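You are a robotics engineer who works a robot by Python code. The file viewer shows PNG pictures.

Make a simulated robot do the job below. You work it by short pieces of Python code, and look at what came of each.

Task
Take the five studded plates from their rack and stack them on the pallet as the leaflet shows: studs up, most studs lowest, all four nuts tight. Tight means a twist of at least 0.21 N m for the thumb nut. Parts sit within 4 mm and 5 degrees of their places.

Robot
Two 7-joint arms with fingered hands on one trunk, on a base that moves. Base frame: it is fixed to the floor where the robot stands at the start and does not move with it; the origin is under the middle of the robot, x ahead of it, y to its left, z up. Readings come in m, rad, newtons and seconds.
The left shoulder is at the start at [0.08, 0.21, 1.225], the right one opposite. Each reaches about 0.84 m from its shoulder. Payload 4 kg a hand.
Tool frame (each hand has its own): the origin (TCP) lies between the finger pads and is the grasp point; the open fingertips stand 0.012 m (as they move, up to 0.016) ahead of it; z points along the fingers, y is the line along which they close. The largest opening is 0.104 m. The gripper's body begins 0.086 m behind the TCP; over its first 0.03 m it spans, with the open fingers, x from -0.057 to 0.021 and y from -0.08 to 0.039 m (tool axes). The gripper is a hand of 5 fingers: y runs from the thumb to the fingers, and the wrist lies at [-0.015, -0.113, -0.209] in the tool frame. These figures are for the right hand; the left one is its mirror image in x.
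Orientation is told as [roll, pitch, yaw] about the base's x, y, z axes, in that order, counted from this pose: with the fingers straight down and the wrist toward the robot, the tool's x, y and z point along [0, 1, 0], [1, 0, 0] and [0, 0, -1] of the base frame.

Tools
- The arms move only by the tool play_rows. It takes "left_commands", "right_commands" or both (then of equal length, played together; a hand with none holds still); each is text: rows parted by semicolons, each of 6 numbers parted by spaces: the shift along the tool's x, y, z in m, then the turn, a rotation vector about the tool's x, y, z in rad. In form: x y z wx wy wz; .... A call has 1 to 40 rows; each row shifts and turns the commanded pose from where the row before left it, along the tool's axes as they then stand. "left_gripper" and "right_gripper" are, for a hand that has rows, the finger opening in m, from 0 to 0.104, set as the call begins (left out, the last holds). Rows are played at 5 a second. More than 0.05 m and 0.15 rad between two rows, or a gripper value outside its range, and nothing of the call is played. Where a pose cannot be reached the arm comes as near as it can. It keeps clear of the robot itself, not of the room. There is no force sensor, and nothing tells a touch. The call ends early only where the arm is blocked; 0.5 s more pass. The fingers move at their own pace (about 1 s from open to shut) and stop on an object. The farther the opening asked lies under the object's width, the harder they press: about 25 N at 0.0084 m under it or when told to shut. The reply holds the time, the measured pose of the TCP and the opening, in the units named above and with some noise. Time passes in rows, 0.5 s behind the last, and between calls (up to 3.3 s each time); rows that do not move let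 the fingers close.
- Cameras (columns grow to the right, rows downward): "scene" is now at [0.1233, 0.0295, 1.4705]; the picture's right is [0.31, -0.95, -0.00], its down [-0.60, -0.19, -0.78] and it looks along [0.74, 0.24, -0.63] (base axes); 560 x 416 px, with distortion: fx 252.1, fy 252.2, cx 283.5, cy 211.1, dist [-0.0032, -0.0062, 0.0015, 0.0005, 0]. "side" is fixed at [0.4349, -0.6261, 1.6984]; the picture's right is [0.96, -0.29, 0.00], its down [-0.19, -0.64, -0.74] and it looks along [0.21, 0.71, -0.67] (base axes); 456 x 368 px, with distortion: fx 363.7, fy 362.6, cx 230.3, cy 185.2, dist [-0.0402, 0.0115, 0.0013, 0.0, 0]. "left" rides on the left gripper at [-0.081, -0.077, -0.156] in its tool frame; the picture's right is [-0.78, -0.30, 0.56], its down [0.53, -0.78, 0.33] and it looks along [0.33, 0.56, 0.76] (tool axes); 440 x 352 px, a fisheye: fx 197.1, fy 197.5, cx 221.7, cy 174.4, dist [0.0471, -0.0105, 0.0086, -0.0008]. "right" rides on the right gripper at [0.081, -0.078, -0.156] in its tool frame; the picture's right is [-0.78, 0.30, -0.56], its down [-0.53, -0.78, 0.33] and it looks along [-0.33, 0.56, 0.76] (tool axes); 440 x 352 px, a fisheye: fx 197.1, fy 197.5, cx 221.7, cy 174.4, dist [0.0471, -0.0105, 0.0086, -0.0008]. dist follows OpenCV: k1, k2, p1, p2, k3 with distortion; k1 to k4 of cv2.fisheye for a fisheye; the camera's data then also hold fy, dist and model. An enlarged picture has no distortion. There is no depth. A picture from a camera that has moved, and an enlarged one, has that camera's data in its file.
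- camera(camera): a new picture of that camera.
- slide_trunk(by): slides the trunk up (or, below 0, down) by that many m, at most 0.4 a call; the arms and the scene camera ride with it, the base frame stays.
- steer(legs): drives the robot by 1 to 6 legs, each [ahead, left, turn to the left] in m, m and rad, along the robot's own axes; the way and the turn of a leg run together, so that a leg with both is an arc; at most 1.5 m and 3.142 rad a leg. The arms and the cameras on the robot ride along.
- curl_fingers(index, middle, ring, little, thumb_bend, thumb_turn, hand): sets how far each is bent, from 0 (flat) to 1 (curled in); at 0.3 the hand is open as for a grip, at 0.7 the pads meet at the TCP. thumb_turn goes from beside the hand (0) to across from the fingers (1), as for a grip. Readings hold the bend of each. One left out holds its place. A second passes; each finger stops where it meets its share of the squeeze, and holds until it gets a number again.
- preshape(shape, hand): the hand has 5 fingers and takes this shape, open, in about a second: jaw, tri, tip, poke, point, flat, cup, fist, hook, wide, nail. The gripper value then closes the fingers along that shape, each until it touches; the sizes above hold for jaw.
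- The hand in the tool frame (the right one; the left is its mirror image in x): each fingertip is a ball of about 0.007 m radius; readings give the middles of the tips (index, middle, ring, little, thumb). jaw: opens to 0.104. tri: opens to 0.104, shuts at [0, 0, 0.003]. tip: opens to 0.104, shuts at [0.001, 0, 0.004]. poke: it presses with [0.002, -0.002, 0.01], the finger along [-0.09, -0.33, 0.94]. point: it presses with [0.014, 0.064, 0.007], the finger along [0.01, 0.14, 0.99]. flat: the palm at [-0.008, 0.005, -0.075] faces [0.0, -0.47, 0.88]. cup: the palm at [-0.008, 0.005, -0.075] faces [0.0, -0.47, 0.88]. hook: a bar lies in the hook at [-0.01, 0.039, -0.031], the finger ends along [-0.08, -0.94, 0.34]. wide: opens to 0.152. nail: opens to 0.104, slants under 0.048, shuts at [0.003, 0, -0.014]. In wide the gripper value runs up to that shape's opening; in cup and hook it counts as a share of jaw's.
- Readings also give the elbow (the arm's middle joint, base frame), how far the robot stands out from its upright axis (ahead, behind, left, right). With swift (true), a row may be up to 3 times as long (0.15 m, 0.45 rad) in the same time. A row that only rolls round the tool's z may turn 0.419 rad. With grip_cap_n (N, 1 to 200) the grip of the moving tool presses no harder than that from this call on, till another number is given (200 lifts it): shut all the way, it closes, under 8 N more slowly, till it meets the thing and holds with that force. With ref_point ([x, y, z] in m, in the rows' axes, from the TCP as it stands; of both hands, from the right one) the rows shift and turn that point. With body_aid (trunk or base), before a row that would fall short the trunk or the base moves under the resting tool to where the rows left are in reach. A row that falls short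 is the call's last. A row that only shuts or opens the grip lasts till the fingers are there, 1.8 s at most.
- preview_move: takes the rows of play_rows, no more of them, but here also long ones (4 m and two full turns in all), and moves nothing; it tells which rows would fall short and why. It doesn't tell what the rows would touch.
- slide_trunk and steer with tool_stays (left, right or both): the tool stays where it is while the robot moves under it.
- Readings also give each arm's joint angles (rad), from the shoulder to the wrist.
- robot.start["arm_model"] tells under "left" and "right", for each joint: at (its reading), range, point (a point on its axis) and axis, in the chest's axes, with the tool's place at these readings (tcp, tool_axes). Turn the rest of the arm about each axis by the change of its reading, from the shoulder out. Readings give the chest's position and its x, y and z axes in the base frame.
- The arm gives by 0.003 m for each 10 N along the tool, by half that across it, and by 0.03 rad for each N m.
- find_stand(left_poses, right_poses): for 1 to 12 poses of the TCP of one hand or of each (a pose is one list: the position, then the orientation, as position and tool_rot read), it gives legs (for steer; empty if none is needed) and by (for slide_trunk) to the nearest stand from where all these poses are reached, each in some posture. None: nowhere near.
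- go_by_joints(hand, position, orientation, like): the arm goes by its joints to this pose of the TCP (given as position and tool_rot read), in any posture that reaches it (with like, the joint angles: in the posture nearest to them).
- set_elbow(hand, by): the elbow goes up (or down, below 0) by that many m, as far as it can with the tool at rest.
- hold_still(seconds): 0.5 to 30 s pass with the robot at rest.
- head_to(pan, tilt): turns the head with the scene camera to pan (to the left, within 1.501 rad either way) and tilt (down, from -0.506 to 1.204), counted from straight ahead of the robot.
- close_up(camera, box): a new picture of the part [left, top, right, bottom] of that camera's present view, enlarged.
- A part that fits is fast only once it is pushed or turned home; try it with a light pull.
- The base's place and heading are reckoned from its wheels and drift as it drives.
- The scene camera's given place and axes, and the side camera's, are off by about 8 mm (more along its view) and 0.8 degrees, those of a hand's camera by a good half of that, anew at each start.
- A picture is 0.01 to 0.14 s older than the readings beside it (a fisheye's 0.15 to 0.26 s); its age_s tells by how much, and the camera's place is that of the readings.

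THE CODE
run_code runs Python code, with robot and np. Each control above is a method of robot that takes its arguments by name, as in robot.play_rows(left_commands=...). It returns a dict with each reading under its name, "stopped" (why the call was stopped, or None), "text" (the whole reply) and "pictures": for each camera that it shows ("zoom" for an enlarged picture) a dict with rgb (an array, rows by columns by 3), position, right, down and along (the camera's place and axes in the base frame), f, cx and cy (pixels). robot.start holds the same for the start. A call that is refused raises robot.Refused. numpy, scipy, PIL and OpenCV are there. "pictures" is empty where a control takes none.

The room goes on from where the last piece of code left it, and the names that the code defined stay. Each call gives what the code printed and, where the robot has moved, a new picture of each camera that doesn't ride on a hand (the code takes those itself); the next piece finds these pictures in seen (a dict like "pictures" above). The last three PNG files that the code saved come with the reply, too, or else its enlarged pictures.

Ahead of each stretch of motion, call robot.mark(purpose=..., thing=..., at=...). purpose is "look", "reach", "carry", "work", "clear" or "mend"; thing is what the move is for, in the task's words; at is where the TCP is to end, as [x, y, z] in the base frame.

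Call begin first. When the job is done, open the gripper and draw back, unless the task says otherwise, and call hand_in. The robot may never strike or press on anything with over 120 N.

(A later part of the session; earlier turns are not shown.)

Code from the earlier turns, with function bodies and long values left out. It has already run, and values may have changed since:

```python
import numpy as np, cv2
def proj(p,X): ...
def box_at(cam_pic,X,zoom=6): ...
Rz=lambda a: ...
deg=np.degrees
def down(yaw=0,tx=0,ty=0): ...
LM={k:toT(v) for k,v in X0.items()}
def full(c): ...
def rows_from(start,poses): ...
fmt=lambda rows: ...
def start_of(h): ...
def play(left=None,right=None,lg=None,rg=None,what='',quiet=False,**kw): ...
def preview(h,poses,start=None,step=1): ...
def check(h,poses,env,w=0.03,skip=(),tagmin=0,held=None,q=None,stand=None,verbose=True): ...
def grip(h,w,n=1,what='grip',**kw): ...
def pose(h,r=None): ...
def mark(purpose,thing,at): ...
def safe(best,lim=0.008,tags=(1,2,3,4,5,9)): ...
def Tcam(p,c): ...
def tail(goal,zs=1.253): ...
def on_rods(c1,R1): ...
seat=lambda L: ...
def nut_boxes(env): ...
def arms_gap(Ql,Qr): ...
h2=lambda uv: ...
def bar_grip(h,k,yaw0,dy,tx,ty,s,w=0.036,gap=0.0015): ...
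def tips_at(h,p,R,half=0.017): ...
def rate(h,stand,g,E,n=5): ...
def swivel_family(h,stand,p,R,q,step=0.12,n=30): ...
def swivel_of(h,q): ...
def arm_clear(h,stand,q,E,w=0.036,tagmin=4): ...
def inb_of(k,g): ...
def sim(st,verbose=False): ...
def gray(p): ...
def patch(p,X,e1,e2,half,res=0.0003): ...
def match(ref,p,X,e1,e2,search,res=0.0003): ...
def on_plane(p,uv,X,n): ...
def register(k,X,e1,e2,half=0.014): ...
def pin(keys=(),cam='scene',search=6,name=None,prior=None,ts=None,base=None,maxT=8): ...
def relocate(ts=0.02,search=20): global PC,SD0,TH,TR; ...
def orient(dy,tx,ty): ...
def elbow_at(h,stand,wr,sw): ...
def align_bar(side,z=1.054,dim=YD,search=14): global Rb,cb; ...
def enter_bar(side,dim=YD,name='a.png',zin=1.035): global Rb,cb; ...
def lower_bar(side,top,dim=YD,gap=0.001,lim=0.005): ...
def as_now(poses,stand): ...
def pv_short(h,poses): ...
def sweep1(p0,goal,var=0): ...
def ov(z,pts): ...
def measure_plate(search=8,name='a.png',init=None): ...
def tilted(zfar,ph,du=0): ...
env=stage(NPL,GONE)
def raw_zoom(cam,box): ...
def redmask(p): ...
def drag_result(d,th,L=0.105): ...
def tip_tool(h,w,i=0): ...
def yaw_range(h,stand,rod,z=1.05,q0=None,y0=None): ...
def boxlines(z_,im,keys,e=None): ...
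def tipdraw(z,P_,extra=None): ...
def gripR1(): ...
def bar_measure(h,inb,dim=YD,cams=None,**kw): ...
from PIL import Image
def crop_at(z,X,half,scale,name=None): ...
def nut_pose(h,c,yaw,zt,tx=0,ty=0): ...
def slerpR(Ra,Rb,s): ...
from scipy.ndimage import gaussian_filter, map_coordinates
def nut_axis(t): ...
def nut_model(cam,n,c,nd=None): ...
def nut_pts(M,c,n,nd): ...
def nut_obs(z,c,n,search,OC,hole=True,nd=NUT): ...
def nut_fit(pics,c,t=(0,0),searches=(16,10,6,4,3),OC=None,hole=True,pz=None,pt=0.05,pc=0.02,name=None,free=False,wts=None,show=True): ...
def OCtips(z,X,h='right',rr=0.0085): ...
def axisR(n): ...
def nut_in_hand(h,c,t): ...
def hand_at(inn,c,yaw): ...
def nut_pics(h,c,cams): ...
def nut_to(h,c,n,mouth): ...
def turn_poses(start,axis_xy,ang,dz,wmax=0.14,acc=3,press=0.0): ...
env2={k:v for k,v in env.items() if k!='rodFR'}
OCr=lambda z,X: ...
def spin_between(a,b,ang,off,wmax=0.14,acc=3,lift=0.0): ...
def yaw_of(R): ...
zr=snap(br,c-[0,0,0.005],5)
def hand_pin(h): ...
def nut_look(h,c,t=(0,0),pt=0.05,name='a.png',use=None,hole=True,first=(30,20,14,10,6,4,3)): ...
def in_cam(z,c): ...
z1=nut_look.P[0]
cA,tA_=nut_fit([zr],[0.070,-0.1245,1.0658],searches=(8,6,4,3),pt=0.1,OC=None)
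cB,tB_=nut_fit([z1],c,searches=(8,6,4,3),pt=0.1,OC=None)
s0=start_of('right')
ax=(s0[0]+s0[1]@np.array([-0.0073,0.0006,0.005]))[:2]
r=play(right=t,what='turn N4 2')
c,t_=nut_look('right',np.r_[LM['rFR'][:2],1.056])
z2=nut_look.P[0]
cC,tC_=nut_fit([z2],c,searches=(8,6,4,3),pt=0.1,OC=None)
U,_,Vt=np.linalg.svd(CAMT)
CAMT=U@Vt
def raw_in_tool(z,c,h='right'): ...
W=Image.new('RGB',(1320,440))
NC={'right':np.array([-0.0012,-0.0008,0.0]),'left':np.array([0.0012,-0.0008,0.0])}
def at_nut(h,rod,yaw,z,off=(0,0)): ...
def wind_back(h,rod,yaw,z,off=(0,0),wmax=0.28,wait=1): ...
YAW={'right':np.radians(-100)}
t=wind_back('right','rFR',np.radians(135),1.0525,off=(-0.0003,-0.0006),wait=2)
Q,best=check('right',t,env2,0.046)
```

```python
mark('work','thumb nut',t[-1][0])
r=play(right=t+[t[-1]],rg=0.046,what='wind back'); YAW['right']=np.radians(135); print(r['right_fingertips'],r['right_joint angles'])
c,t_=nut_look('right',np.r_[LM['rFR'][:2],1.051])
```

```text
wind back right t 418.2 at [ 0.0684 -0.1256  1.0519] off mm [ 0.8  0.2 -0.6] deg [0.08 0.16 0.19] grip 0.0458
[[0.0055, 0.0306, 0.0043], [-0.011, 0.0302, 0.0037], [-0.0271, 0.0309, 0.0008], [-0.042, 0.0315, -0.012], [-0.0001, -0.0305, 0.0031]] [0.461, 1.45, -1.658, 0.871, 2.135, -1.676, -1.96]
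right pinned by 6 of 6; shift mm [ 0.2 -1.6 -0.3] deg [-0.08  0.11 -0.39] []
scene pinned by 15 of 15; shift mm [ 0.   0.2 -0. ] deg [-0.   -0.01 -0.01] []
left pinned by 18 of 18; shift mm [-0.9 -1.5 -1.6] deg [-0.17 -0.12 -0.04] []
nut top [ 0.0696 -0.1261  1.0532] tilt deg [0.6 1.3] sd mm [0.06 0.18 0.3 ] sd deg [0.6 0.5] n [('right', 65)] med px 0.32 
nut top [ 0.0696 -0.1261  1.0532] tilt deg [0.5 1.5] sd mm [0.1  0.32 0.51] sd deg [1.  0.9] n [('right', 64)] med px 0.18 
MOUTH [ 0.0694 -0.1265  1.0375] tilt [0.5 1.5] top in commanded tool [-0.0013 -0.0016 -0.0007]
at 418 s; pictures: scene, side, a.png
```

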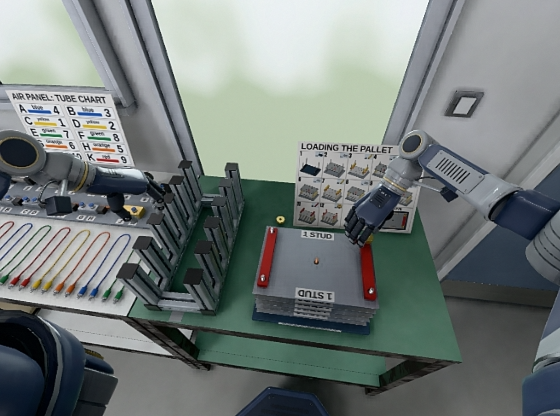

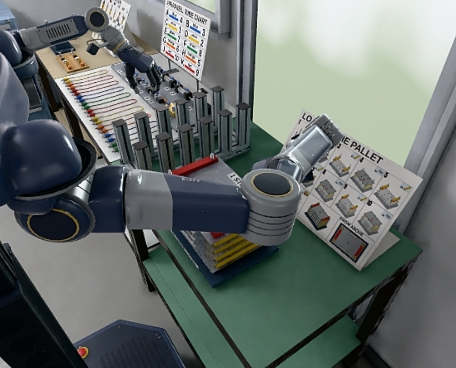

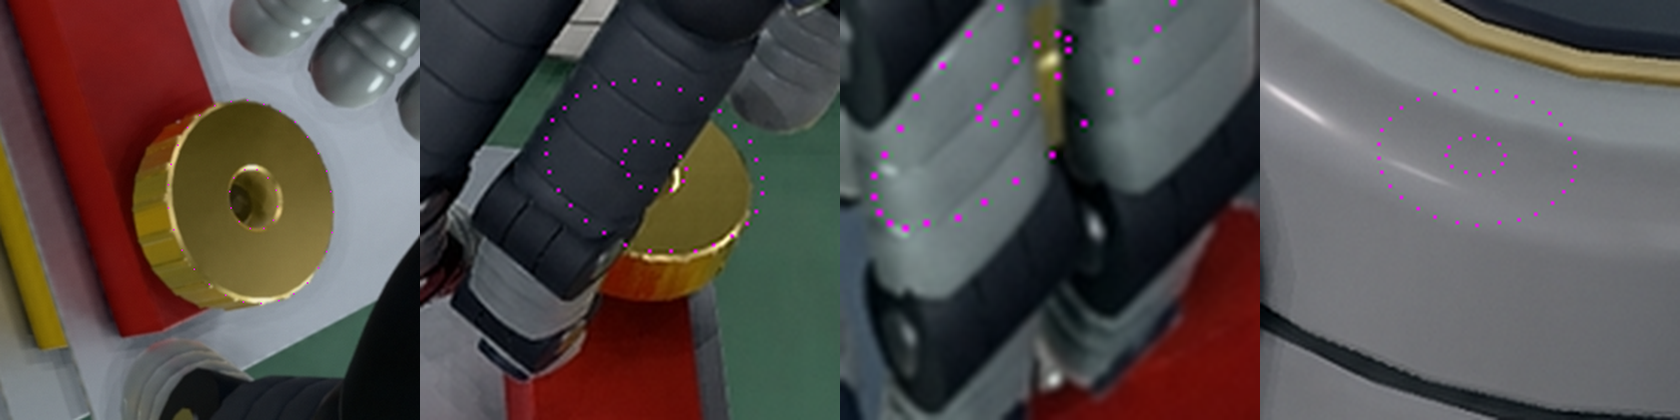

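```python
r=grip('right',0.02)
s0=start_of('right'); ax=LM['rFR'][:2]+[-0.0003,-0.0006]
t=turn_poses(s0,ax,-np.radians(240),0.002,wmax=0.148); t=t+[t[-1]]
Q,best=check('right',t,env2,0.024); safe(best,0.008); print(len(t),preview('right',t)['text'][:30])
mark('work','thumb nut',t[-1][0])
r=play(right=t,what='turn N4 3'); YAW['right']=np.radians(-105); print(r['right_fingertips'],r['right_joint angles'])
c,t_=nut_look('right',np.r_[LM['rFR'][:2],1.050])
```

```text
grip right t 419.3 at [ 0.0706 -0.1291  1.0521] off mm [ 3.1 -3.4 -0.4] deg [-0.04  0.28 -0.15] grip 0.025
[0.61, 0.62, 0.63, 0.63, 0.6, 1.0] [[0.0067, 0.0194, 0.0038], [-0.0106, 0.0183, 0.0025], [-0.0271, 0.0174, -0.0002], [-0.042, 0.0188, -0.0114], [0.0003, -0.0165, 0.0024]]
right 32 rows; ik err 0.0000 at 30; joint margin 0.03 at 24; self 0.247; {0: (0.008, 'redR', 18), 1: (0.046, 'redR', 0), 2: (0.117, 'redR', 17), 3: (0.152, 'rodNR', 11), 4: (0.155, 'rodNR', 23), 5: (0.205, 'rodNR', 23)}
32 every row is in reach
right fi
turn N4 3 right t 426.2 at [ 0.0712 -0.1253  1.0511] off mm [1.3 1.3 0.6] deg [-0.31 -0.04  0.18] grip 0.0243
[[0.0061, 0.0187, 0.004], [-0.0115, 0.0191, 0.0039], [-0.0268, 0.0135, -0.0009], [-0.0419, 0.0167, -0.0127], [0.001, -0.0178, 0.002]] [0.157, 1.625, -1.967, 1.134, 1.553, -1.841, 2.763]
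right pinned by 7 of 8; shift mm [-1.   0.5 -0. ] deg [-0.06  0.14  0.  ] ['T11']
scene pinned by 12 of 12; shift mm [-0. -0. -0.] deg [-0. -0. -0.] []
left pinned by 18 of 18; shift mm [-1.1 -1.6 -1.9] deg [-0.16 -0.12 -0.06] []
nut top [ 0.0701 -0.1243  1.0523] tilt deg [-1. -1.] sd mm [0.23 0.12 0.38] sd deg [0.6 0.7] n [('right', 57)] med px 0.45 
nut top [ 0.0692 -0.1247  1.0508] tilt deg [-0.6  0.5] sd mm [0.06 0.06 0.06] sd deg [0.5 0.5] n [('right', 54), ('scene', 47), ('left', 47)] med px 0.26 
MOUTH [ 0.0693 -0.1248  1.035 ] tilt [-0.6  0.5] top in commanded tool [-0.0012 -0.0016 -0.0003]
at 426 s; pictures: scene, side, a.png
```

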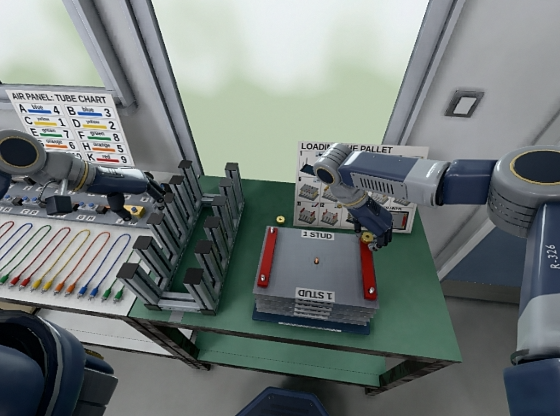

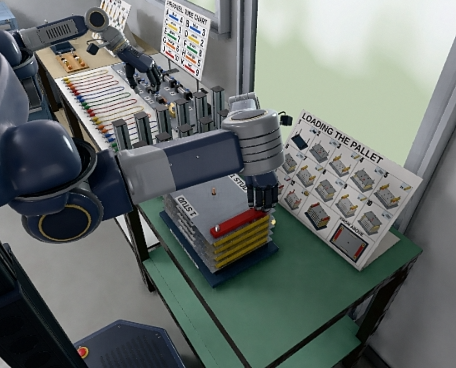

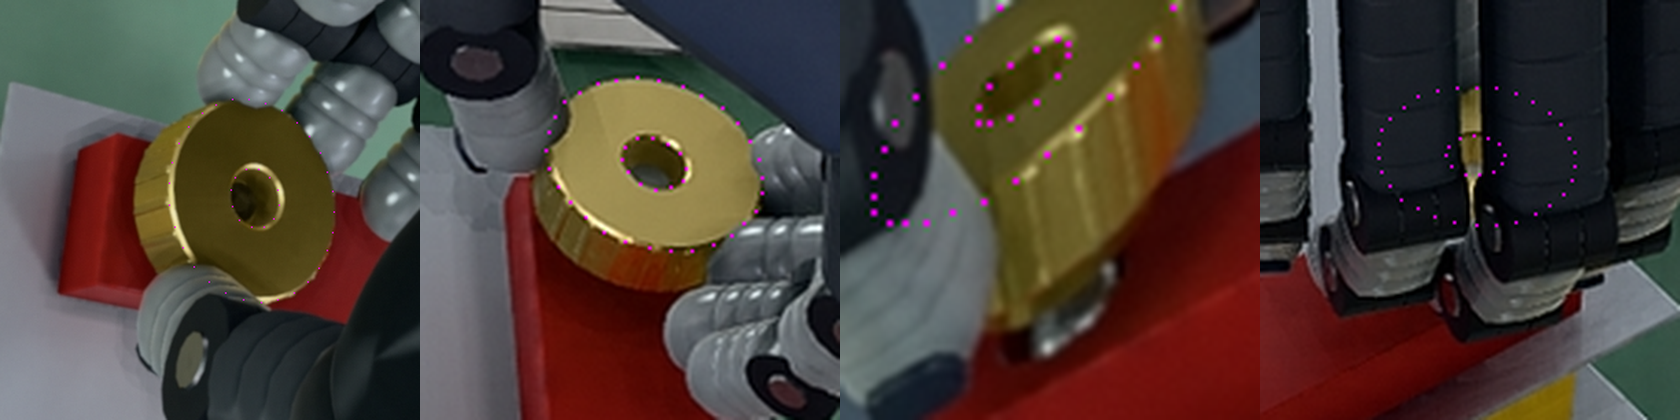

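```python
NC={'right':np.array([0.0,0.0,0.0]),'left':np.array([0.0,0.0,0.0])}
def roll(s,ang,wmax,acc=3):
    return [(s[0],R) for _,R in turn_poses(s,s[0][:2],ang,0,wmax,acc)]
def quiet(f,*a,**k):
    import io,contextlib
    b=io.StringIO()
    with contextlib.redirect_stdout(b): out=f(*a,**k)
    return out,b.getvalue()
def gk(h): return 'rg' if h=='right' else 'lg'
def stroke(h,rod,y_hi,y_lo,ztop,off,cap=12,w=0.2,shut=0.02,look=True,name='a.png',opening=0.044):
    e2={k:v for k,v in env.items() if k!='rod'+rod[1:]}
    t=wind_back(h,rod,np.radians(y_hi),max(ztop,1.0482),off=off,wait=2,wmax=0.3)
    (Q,best),txt=quiet(check,h,t,e2,opening); safe(best,0.008); assert 'every row' in preview(h,t)['text']
    mark('work','thumb nut',t[-1][0])
    r=play(**{h:t,gk(h):opening},what='wind back'); YAW[h]=np.radians(y_hi)
    r=play(**{h:[start_of(h)],gk(h):shut},what='grip',grip_cap_n=cap); print('  tips',np.array(r[h+'_fingertips'])[[0,1,4]].tolist())
    t=roll(start_of(h),np.radians(y_lo-y_hi),w)
    (Q,best),txt=quiet(check,h,t,e2,0.026); safe(best,0.008); assert 'every row' in preview(h,t)['text']
    r=play(**{h:t},what='turn'); YAW[h]=np.radians(y_lo); print('  tips',np.array(r[h+'_fingertips'])[[0,1,4]].tolist(),r[h+'_joint angles'])
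    if look:
        (c,t_),txt=quiet(nut_look,h,np.r_[LM[rod][:2],ztop-0.0008],name=name,first=(14,10,6,4,3)); print('  '+'\n  '.join(txt.strip().split('\n')[-2:])); return c
c=stroke('right','rFR',150,-105,1.0508,(-0.0005,-0.0008))
```

```text
wind back right t 432.3 at [ 0.0693 -0.1235  1.0513] off mm [0.6 2.2 0.5] deg [0.01 0.13 0.37] grip 0.0431
grip right t 434.5 at [ 0.0695 -0.1233  1.0513] off mm [0.7 2.4 0.5] deg [-0.09  0.18  0.26] grip 0.0217
  tips [[0.0056, 0.0186, 0.0036], [-0.0107, 0.0165, 0.0027], [-0.0003, -0.0198, 0.0028]]
turn right t 440.0 at [ 0.0686 -0.1255  1.0516] off mm [-0.1  0.2  0.8] deg [-0.07  0.2   0.06] grip 0.019
  tips [[0.0055, 0.0181, 0.0051], [-0.0111, 0.0171, 0.0037], [-0.0011, -0.0215, 0.0039]] [0.162, 1.639, -1.979, 1.154, 1.574, -1.833, 2.768]
  nut top [ 0.0692 -0.1248  1.0501] tilt deg [-0.4  0.9] sd mm [0.07 0.06 0.07] sd deg [0.5 0.5] n [('right', 54), ('scene', 46), ('left', 36)] med px 0.23 
  MOUTH [ 0.0693 -0.125   1.0343] tilt [-0.4  0.9] top in commanded tool [ 0.0003 -0.001   0.0007]
at 440 s; pictures: scene, side, a.png
```

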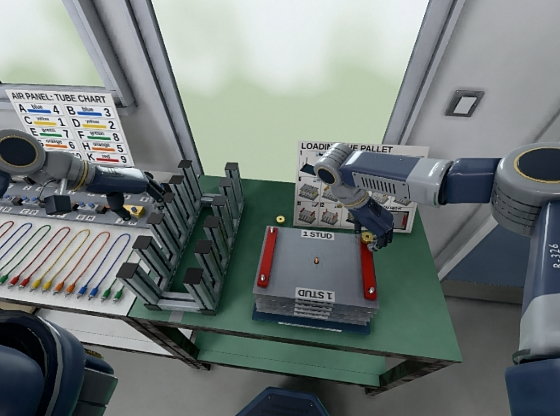

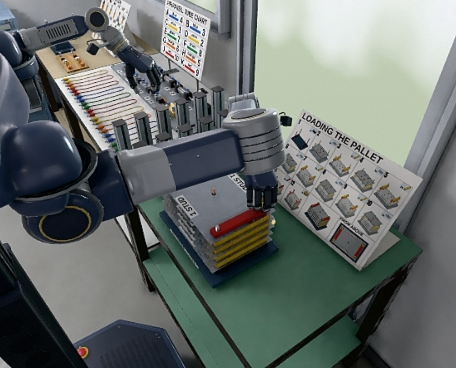

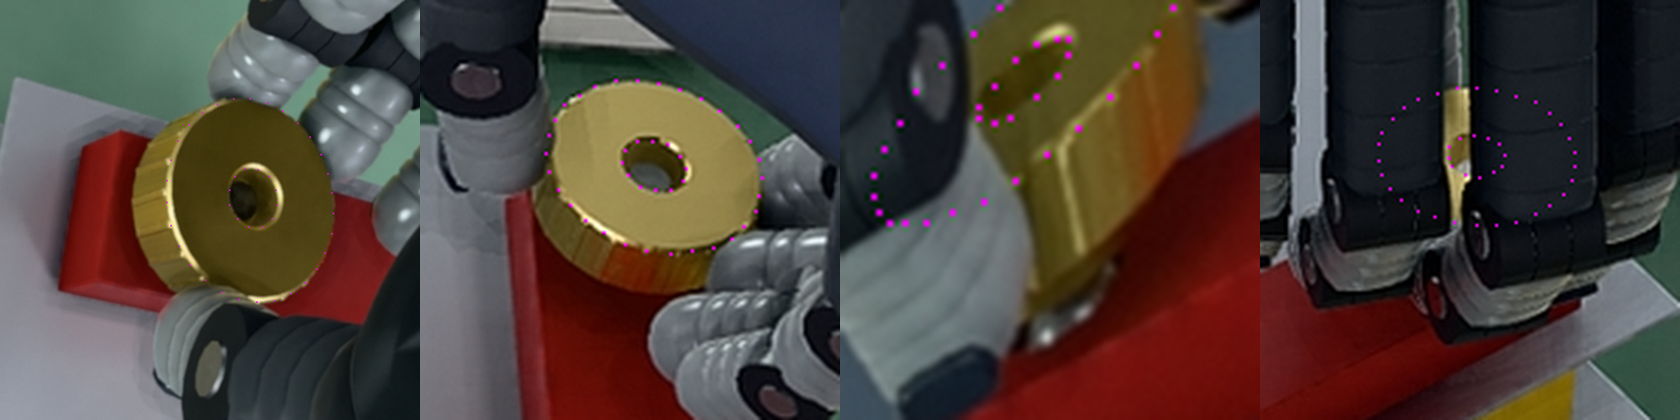

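```python
c=stroke('right','rFR',150,-105,c[2],(-0.0005,-0.0008),cap=15)
c=stroke('right','rFR',150,-105,c[2],(-0.0005,-0.0008),cap=15)
```

```text
wind back right t 445.9 at [ 0.0692 -0.1248  1.0505] off mm [0.5 0.9 0.4] deg [0.23 0.06 0.26] grip 0.0441
grip right t 447.0 at [ 0.0715 -0.1266  1.0497] off mm [ 2.8 -0.9 -0.4] deg [ 0.19  0.09 -0.03] grip 0.0242
  tips [[0.0057, 0.0192, 0.0038], [-0.0109, 0.0182, 0.0027], [-0.0002, -0.0183, 0.0024]]
turn right t 452.5 at [ 0.0693 -0.1239  1.0496] off mm [ 0.6  1.8 -0.5] deg [-0.2  -0.07  0.12] grip 0.0233
  tips [[0.0057, 0.0192, 0.0038], [-0.0109, 0.0182, 0.0027], [0.0014, -0.0179, 0.0027]] [0.168, 1.627, -1.955, 1.157, 1.55, -1.847, 2.773]
  nut top [ 0.0692 -0.1248  1.0493] tilt deg [-0.9 -0.1] sd mm [0.06 0.07 0.06] sd deg [0.5 0.5] n [('right', 46), ('scene', 47), ('left', 34)] med px 0.26 
  MOUTH [ 0.0694 -0.1248  1.0335] tilt [-0.9 -0.1] top in commanded tool [ 0.0002 -0.001   0.0008]
wind back right t 458.5 at [ 0.0692 -0.1242  1.0496] off mm [0.5 1.5 0.3] deg [0.06 0.1  0.6 ] grip 0.0439
grip right t 459.6 at [ 0.0716 -0.1262  1.0488] off mm [ 2.9 -0.5 -0.5] deg [-0.04  0.16  0.14] grip 0.0265
  tips [[0.0058, 0.0197, 0.0041], [-0.0115, 0.0184, 0.0026], [0.0005, -0.0184, 0.0023]]
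turn right t 465.1 at [ 0.07   -0.1247  1.0495] off mm [1.3 1.  0.2] deg [-0.38 -0.32  0.64] grip 0.0239
  tips [[0.0061, 0.0192, 0.0039], [-0.0115, 0.0184, 0.0026], [0.0018, -0.0186, 0.0032]] [0.169, 1.62, -1.95, 1.161, 1.532, -1.85, 2.77]
  nut top [ 0.0691 -0.1248  1.0484] tilt deg [-0.8  0.6] sd mm [0.07 0.07 0.07] sd deg [0.5 0.6] n [('right', 48), ('scene', 46), ('left', 36)] med px 0.30 
  MOUTH [ 0.0694 -0.1249  1.0326] tilt [-0.8  0.6] top in commanded tool [ 0.0002 -0.001   0.001 ]
at 465 s; pictures: scene, side, a.png
```

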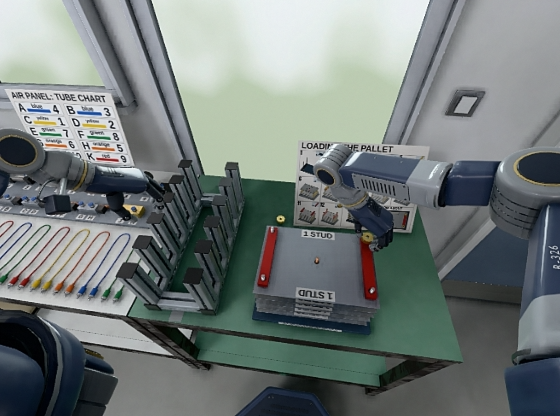

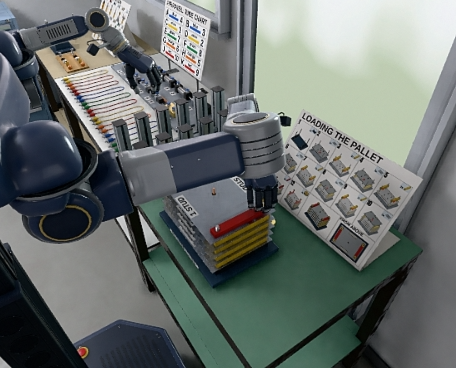

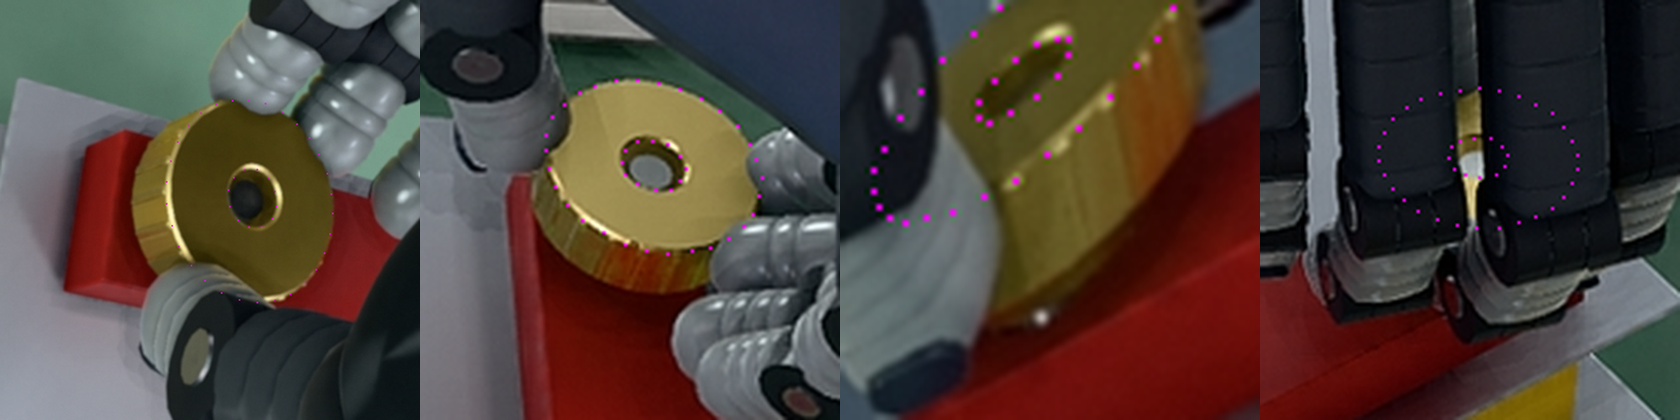

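```python
c=stroke('right','rFR',150,-105,c[2],(-0.0005,-0.0008),cap=200,w=0.17)
crop_at(nut_look.P[2],c-[0,0,0.012],45,10,'b.png')
```

```text
wind back right t 470.9 at [ 0.0691 -0.1238  1.0487] off mm [0.4 1.9 0.3] deg [ 0.05 -0.03  0.49] grip 0.0436
grip right t 472.2 at [ 0.0713 -0.1262  1.0483] off mm [ 2.6 -0.5 -0.1] deg [-0.16 -0.17  0.2 ] grip 0.0235
  tips [[0.0066, 0.0205, 0.0045], [-0.0102, 0.0176, 0.003], [0.0008, -0.0185, 0.0019]]
turn right t 478.4 at [ 0.0692 -0.1227  1.0476] off mm [ 0.5  3.  -0.8] deg [-0.05 -0.4   0.64] grip 0.0249
  tips [[0.0066, 0.0205, 0.0045], [-0.0115, 0.0184, 0.004], [0.0008, -0.0185, 0.0019]] [0.169, 1.604, -1.948, 1.155, 1.524, -1.843, 2.773]
  nut top [ 0.0694 -0.1248  1.0475] tilt deg [-0.2  0.8] sd mm [0.07 0.07 0.07] sd deg [0.5 0.5] n [('right', 53), ('scene', 49), ('left', 35)] med px 0.27 
  MOUTH [ 0.0694 -0.125   1.0317] tilt [-0.2  0.8] top in commanded tool [ 0.0004 -0.0011  0.0008]
at 478 s; pictures: scene, side, a.png, b.png
```

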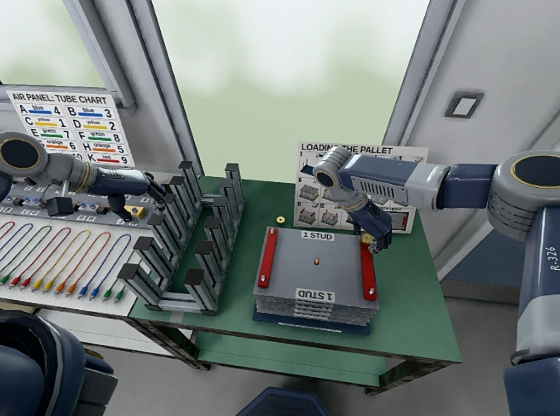

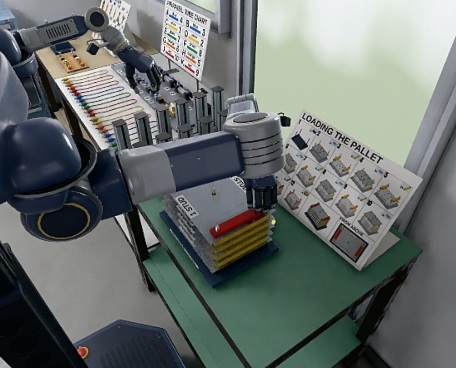

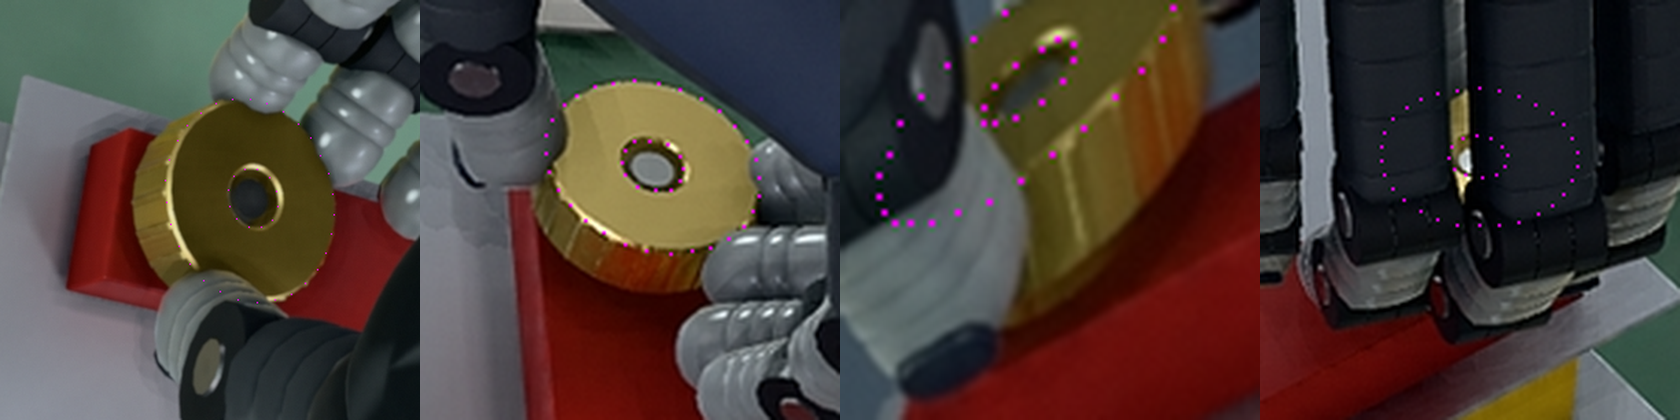

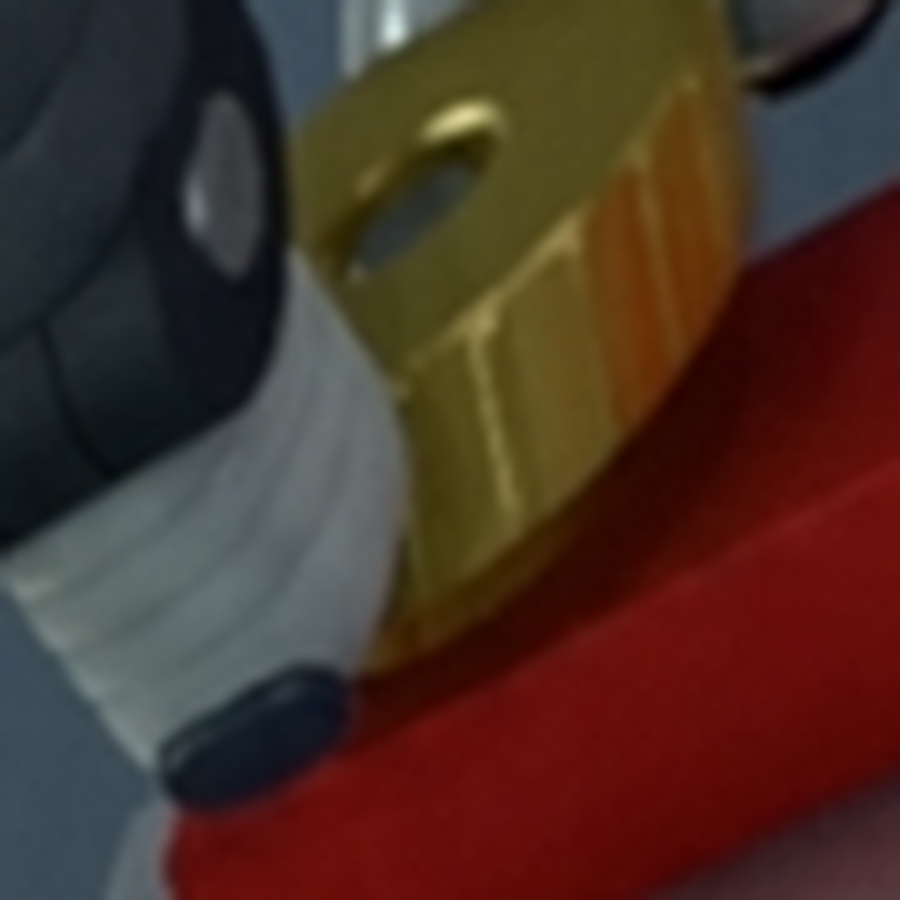

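```python
h='right'; rod='rFR'; OFF={'rFR':(-0.0003,-0.0012)}
t=wind_back(h,rod,np.radians(100),1.0482,off=OFF[rod],wait=2,wmax=0.3); t=t+[t[-1]]
(Q,best),txt=quiet(check,h,t,env2,0.044); safe(best,0.008); assert 'every row' in preview(h,t)['text']
mark('work','thumb nut',t[-1][0])
r=play(right=t,rg=0.044,what='wind back'); YAW[h]=np.radians(100)
r=grip(h,0.016,grip_cap_n=200)
HP=[]
def handpic(h,rod,z=1.044):
    p,R=pose(h); b=full(h)
    if h not in BOX: BOX[h]=box_at(b,np.r_[LM[rod][:2],z],6)
    zz=Tcam(robot.close_up(camera=h,box=BOX[h])['pictures']['zoom'],h); HP.append((YAW[h],zz)); return zz
BOX={}
def twist(h,rod,a,w=0.12):
    t=roll(start_of(h),-np.radians(a),w,acc=2); t=t+[t[-1]]
    r=play(**{h:t},what='twist %d'%a); YAW[h]-=np.radians(a); print('  yaw %.0f tips'%deg(YAW[h]),np.array(r[h+'_fingertips'])[[0,1,4]].tolist()); handpic(h,rod); return r
def show_hp(k=4,name='a.png'):
    W=Image.new('RGB',(440*k,440))
    for i,(y,zz) in enumerate(HP[-k:]): W.paste(Image.fromarray(zz['rgb']),(440*i,0))
    W.save(name)
handpic(h,rod)
r=twist(h,rod,54)
show_hp(2)
```

```text
wind back right t 483.9 at [ 0.0686 -0.1249  1.0481] off mm [-0.4  1.2 -0.1] deg [-0.12  0.04  0.81] grip 0.0424
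grip right t 485.0 at [ 0.0713 -0.129   1.046 ] off mm [ 2.3 -2.9 -2.2] deg [-0.17 -0.03  0.53] grip 0.0231
[0.6, 0.62, 0.64, 0.63, 0.62, 1.0] [[0.0068, 0.0204, 0.0047], [-0.0109, 0.0175, 0.0036], [-0.0279, 0.0157, -0.0001], [-0.0417, 0.0182, -0.0116], [-0.0013, -0.0185, 0.0021]]
twist 54 right t 487.4 at [ 0.0691 -0.1273  1.0463] off mm [ 0.2 -1.2 -1.9] deg [0.08 0.08 0.78] grip 0.0234
  yaw 46 tips [[0.0071, 0.0205, 0.0034], [-0.0109, 0.0175, 0.0036], [0.0003, -0.0175, 0.0022]]
at 487 s; pictures: scene, side, a.png
```

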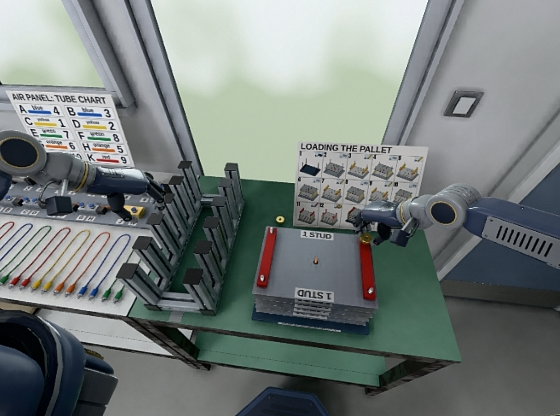

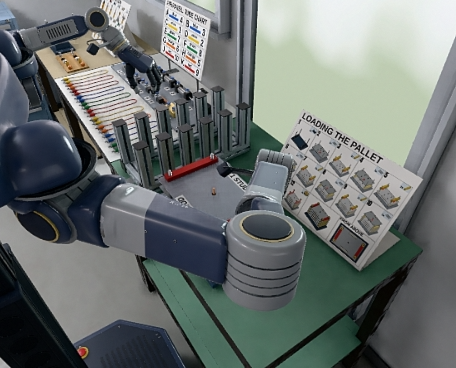

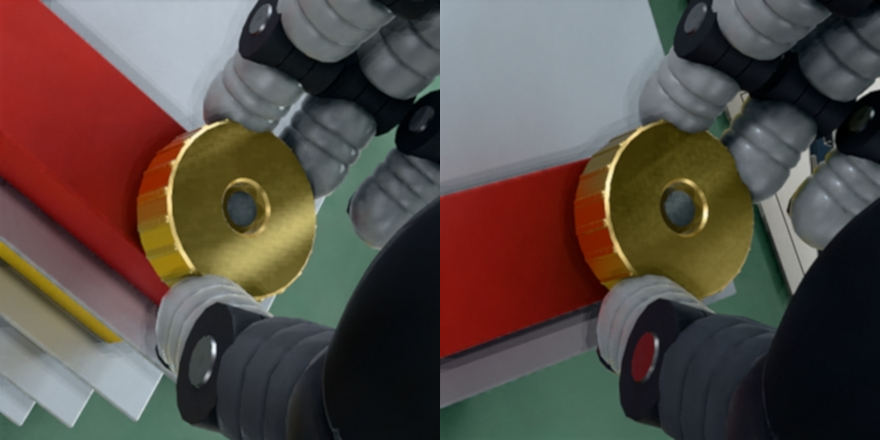

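```python
def unwrap(zz,h,rod):
    (c,t),_=quiet(nut_fit,[zz],np.r_[LM[rod][:2],1.0474],searches=(20,12,8,5,3),pt=0.01,OC=None)
    n=nut_axis(t); G=zz['rgb'].astype(float); d=zz['position']-c; a0=np.arctan2(d[1],d[0])
    A=a0+np.radians(np.arange(-80,80.01,0.25)); Hh=np.linspace(-0.002,0.011,66)
    X=c+0.0149*np.stack([np.cos(A),np.sin(A),0*A],1)[None]-Hh[:,None,None]*n
    uv=proj(zz,X.reshape(-1,3)); side=np.stack([map_coordinates(G[...,k],[uv[:,1],uv[:,0]],order=1) for k in range(3)],1).reshape(len(Hh),len(A),3)
    g=np.linspace(-0.016,0.016,321); e1=np.array([np.cos(a0),np.sin(a0),0]); e2=np.cross([0,0,1],e1)
    X=c+g[:,None,None]*e1+g[None,:,None]*e2; uv=proj(zz,X.reshape(-1,3)); top=map_coordinates(G.mean(2),[uv[:,1],uv[:,0]],order=3).reshape(321,321)
    return side,top,a0,c
def show_unwrap(k=2,h='right',rod='rFR',name='b.png'):
    W=Image.new('RGB',(1282+330,330*k)); out=[]
    for i,(y,zz) in enumerate(HP[-k:]):
        s,tp,a0,c=unwrap(zz,h,rod); out.append((s,tp,a0))
        W.paste(Image.fromarray(s.clip(0,255).astype(np.uint8)).resize((1282,264),Image.LANCZOS),(0,330*i))
        hp=gaussian_filter(tp,1)-gaussian_filter(tp,6); W.paste(Image.fromarray((128+hp*25).clip(0,255).astype(np.uint8)),(1285,330*i))
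        print('yaw %.0f cam azimuth %.1f'%(deg(y),deg(a0)),c.round(4))
    W.save(name); return out
UW=show_unwrap()
```

```text
yaw 100 cam azimuth -128.2 [ 0.0706 -0.1236  1.0481]
yaw 46 cam azimuth 178.3 [ 0.0688 -0.124   1.0485]
at 487 s; pictures: b.png
```

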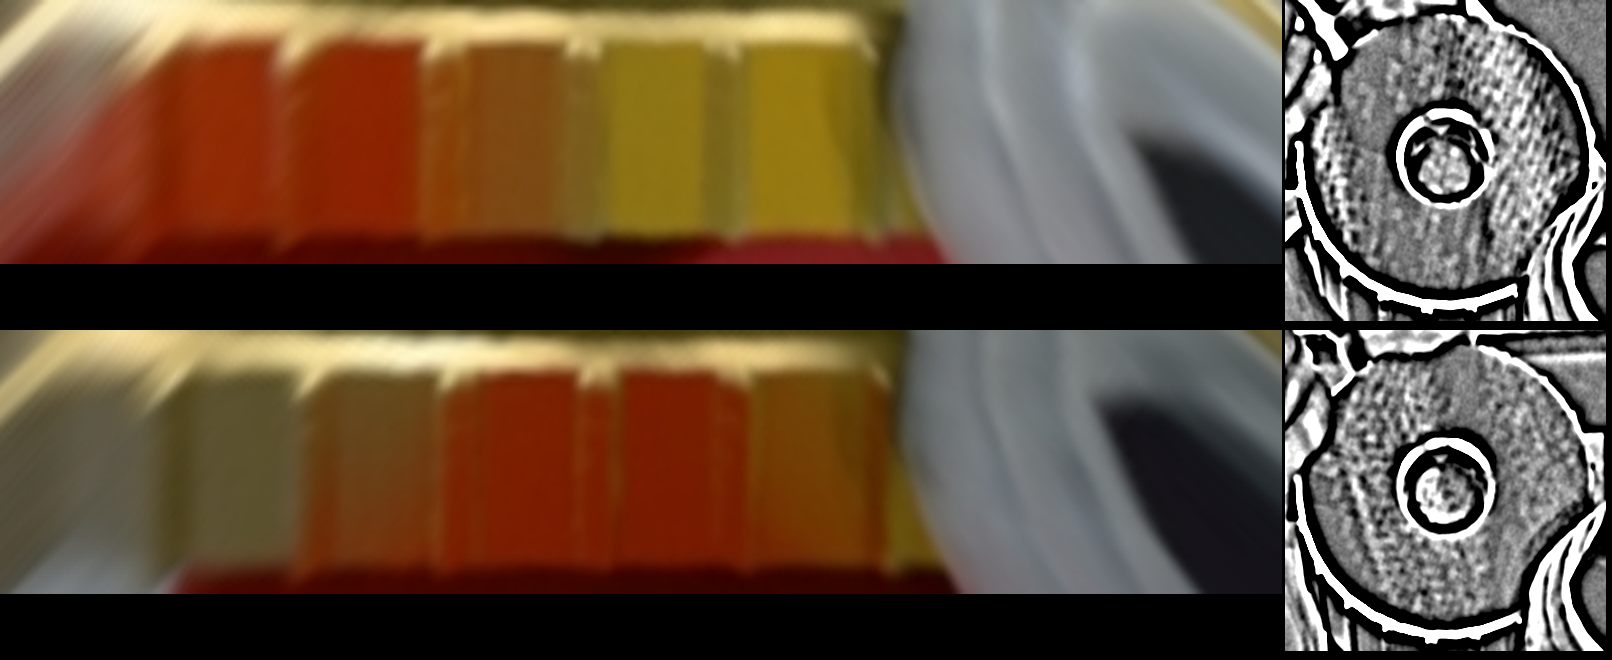

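```python
def polar(tp,s1=1.0,s2=7):
    hp=gaussian_filter(tp,s1)-gaussian_filter(tp,s2); 
    rr=np.arange(62,128,1.0); aa=np.radians(np.arange(0,360,0.5))
    P=map_coordinates(hp,[160+rr[:,None]*np.cos(aa),160+rr[:,None]*np.sin(aa)],order=1)
    P=P-P.mean(1,keepdims=True); return np.clip(P/np.sqrt(gaussian_filter(P*P,8,mode='wrap')+0.3),-2.5,2.5)
def face_turn(a,b,**k):
    A,B=polar(a,**k),polar(b,**k)
    cc=np.fft.irfft((np.fft.rfft(B,axis=1)*np.conj(np.fft.rfft(A,axis=1))).sum(0),720)/np.sqrt((A*A).sum()*(B*B).sum())
    ang=(np.arange(720)*0.5+180)%360-180; pk=[i for i in np.argsort(-cc) if cc[i]>=cc[i-1] and cc[i]>=cc[(i+1)%720]][:5]
    return [(float(ang[i]),round(float(cc[i]),2)) for i in pk]
for s1,s2 in ((0.8,3),(1,7),(2,10)): print(face_turn(UW[0][1],UW[1][1],s1=s1,s2=s2))
W=Image.new('RGB',(1284,642))
for i in range(2):
    tp=UW[i][1]; hp=gaussian_filter(tp,1.2)-gaussian_filter(tp,10); W.paste(Image.fromarray((128+hp*18).clip(0,255).astype(np.uint8)).resize((642,642),Image.BICUBIC),(642*i,0))
W.save('a.png')
```

```text
[(-71.5, 0.06), (26.5, 0.04), (3.0, 0.04), (-159.0, 0.04), (-116.5, 0.04)]
[(4.0, 0.15), (-28.0, 0.13), (-38.0, 0.12), (-72.0, 0.11), (-59.0, 0.11)]
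[(-37.5, 0.29), (3.5, 0.21), (-71.0, 0.16), (-103.0, 0.12), (-116.5, 0.06)]
at 487 s; pictures: a.png
```

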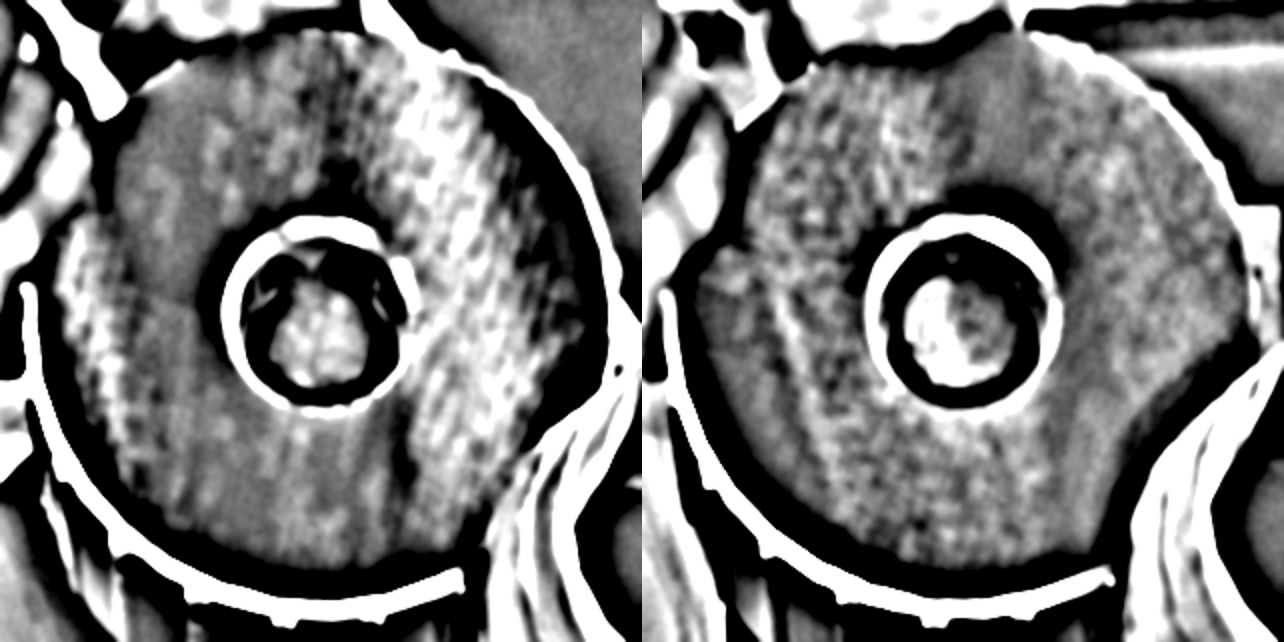

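```python
def rib_phase(side):
    # bright notches just under the rim, between -45 and +25 degrees
    A=np.arange(-80,80.01,0.25); g=side.mean(2); prof=g[:,(A>-40)&(A<20)].mean(1); top=int(prof[:25].argmax())
    s=g[top+4:top+8].mean(0); s=s-gaussian_filter(s,36); w=np.clip(1-((A+10)/38)**2,0,None)
    z=(s*w*np.exp(2j*np.pi*A/18)).sum()/w.sum(); return float(np.angle(z)*18/(2*np.pi)),float(abs(z))
print([np.round(rib_phase(u[0]),1) for u in UW])
r=twist(h,rod,45); show_hp(3); UW=show_unwrap(3); print([np.round(rib_phase(u[0]),1) for u in UW])
```

```text
[array([-6.9, 13. ]), array([-5.6, 14. ])]
twist 45 right t 489.6 at [ 0.068  -0.1276  1.0478] off mm [-0.9 -1.5 -0.4] deg [0.06 0.06 0.35] grip 0.0234
  yaw 1 tips [[0.0063, 0.0197, 0.0029], [-0.0113, 0.0173, 0.0033], [0.0022, -0.0179, 0.0018]]
yaw 100 cam azimuth -128.2 [ 0.0706 -0.1236  1.0481]
yaw 46 cam azimuth 178.3 [ 0.0688 -0.124   1.0485]
yaw 1 cam azimuth 132.7 [ 0.0704 -0.1243  1.0485]
[array([-6.9, 13. ]), array([-5.6, 14. ]), array([-8. , 17.3])]
at 490 s; pictures: scene, side, a.png, b.png
```

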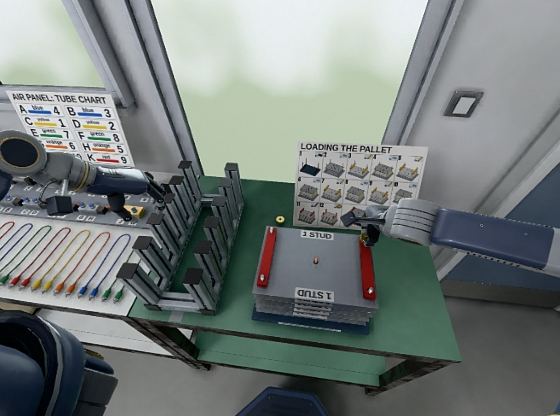

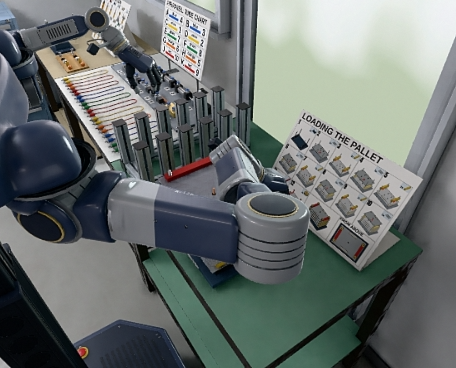

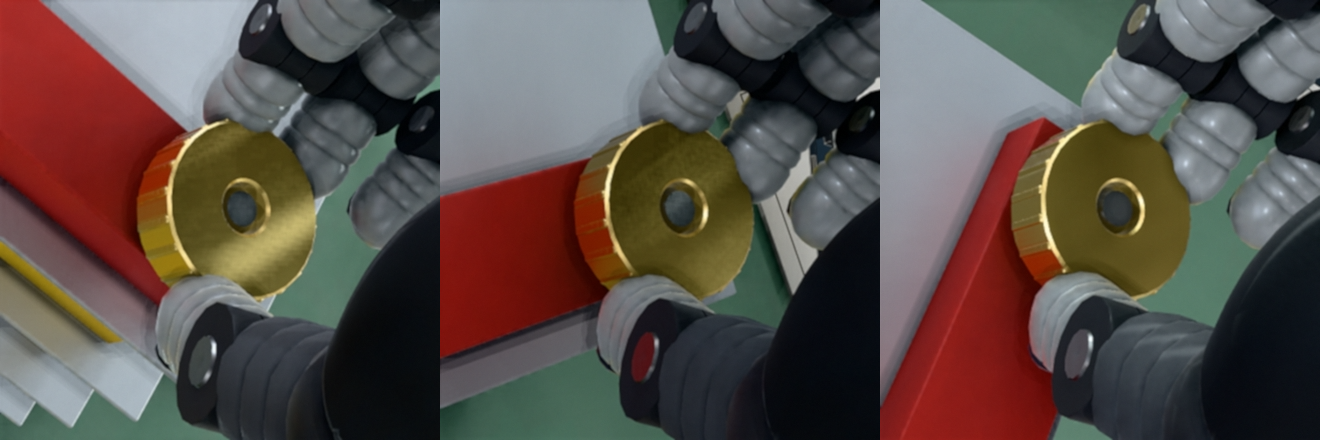

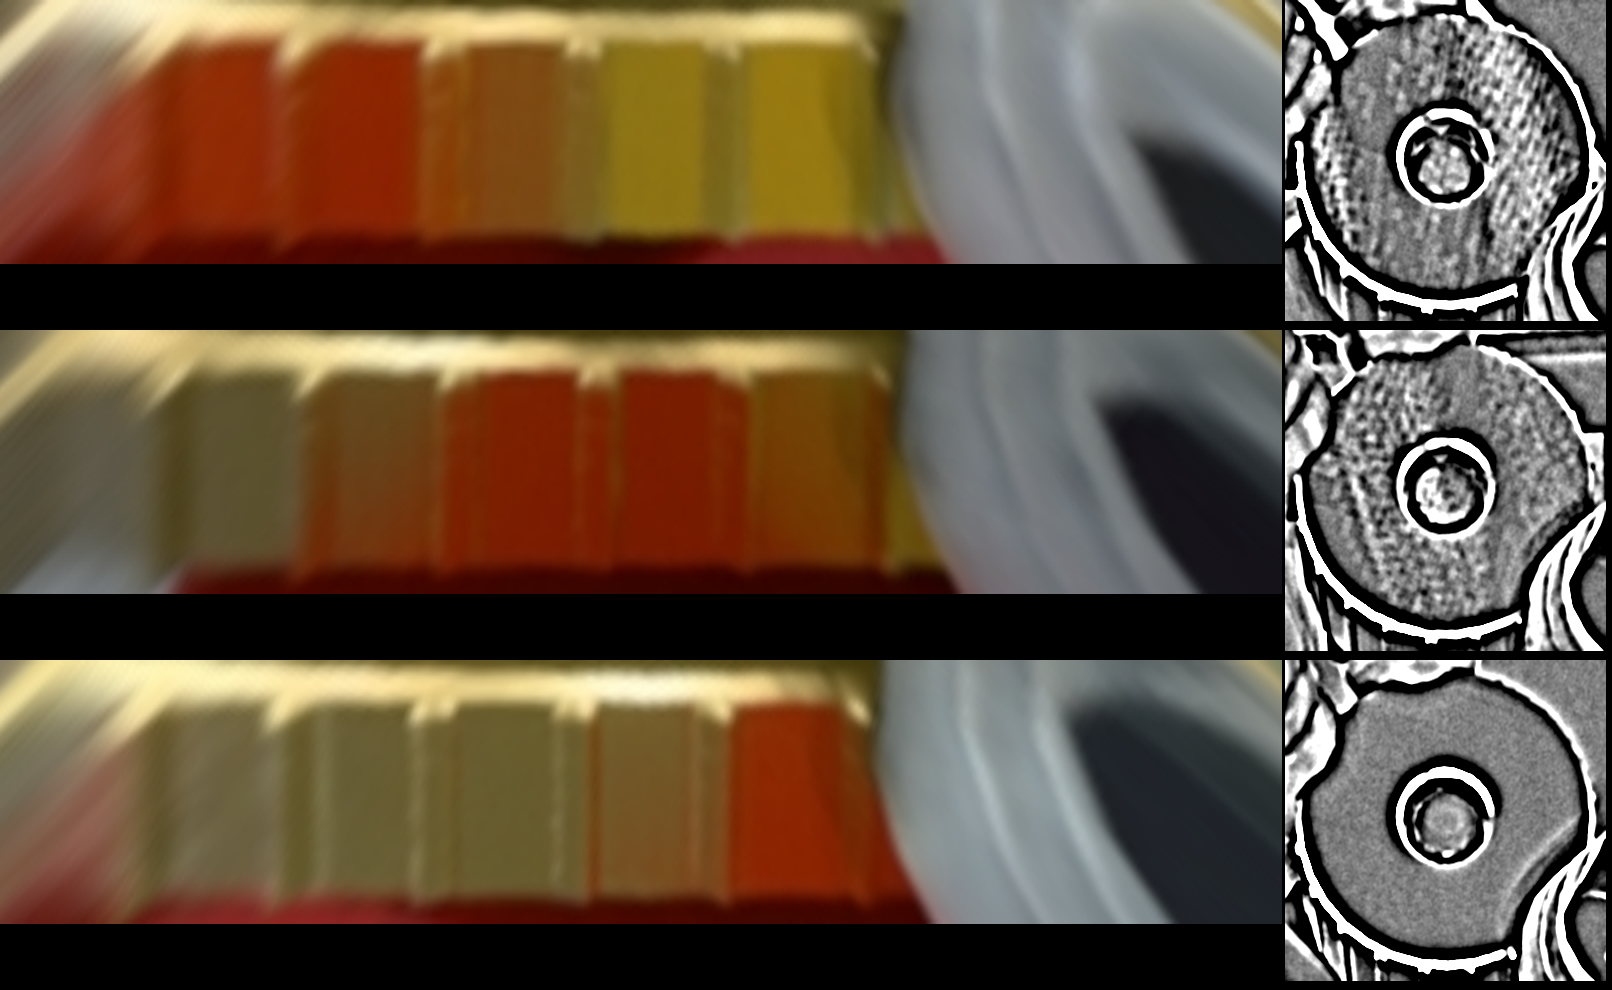

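```python
r=twist(h,rod,45); show_hp(3); UW=show_unwrap(3); print([np.round(rib_phase(u[0]),1) for u in UW])
(c,t_),txt=quiet(nut_look,h,np.r_[LM[rod][:2],1.047],name='c.png',first=(14,10,6,4,3)); print('\n'.join(txt.strip().split('\n')[-2:]))
```

```text
twist 45 right t 491.7 at [ 0.0677 -0.1255  1.0476] off mm [-1.2  0.6 -0.6] deg [0.04 0.04 0.77] grip 0.0231
  yaw -44 tips [[0.0063, 0.0197, 0.0029], [-0.0113, 0.0173, 0.0033], [-0.0003, -0.0183, 0.0016]]
yaw 46 cam azimuth 178.3 [ 0.0688 -0.124   1.0485]
yaw 1 cam azimuth 132.7 [ 0.0704 -0.1243  1.0485]
yaw -44 cam azimuth 88.1 [ 0.07   -0.124   1.0489]
[array([-5.6, 14. ]), array([-8. , 17.3]), array([-6.6, 17.7])]
nut top [ 0.0692 -0.1248  1.047 ] tilt deg [0.3 0.1] sd mm [0.07 0.1  0.11] sd deg [0.7 0.6] n [('right', 48), ('scene', 28), ('left', 30)] med px 0.32 
MOUTH [ 0.0691 -0.1249  1.0312] tilt [0.3 0.1] top in commanded tool [ 0.0011 -0.0007  0.0012]
at 492 s; pictures: scene, side, a.png, b.png, c.png
```

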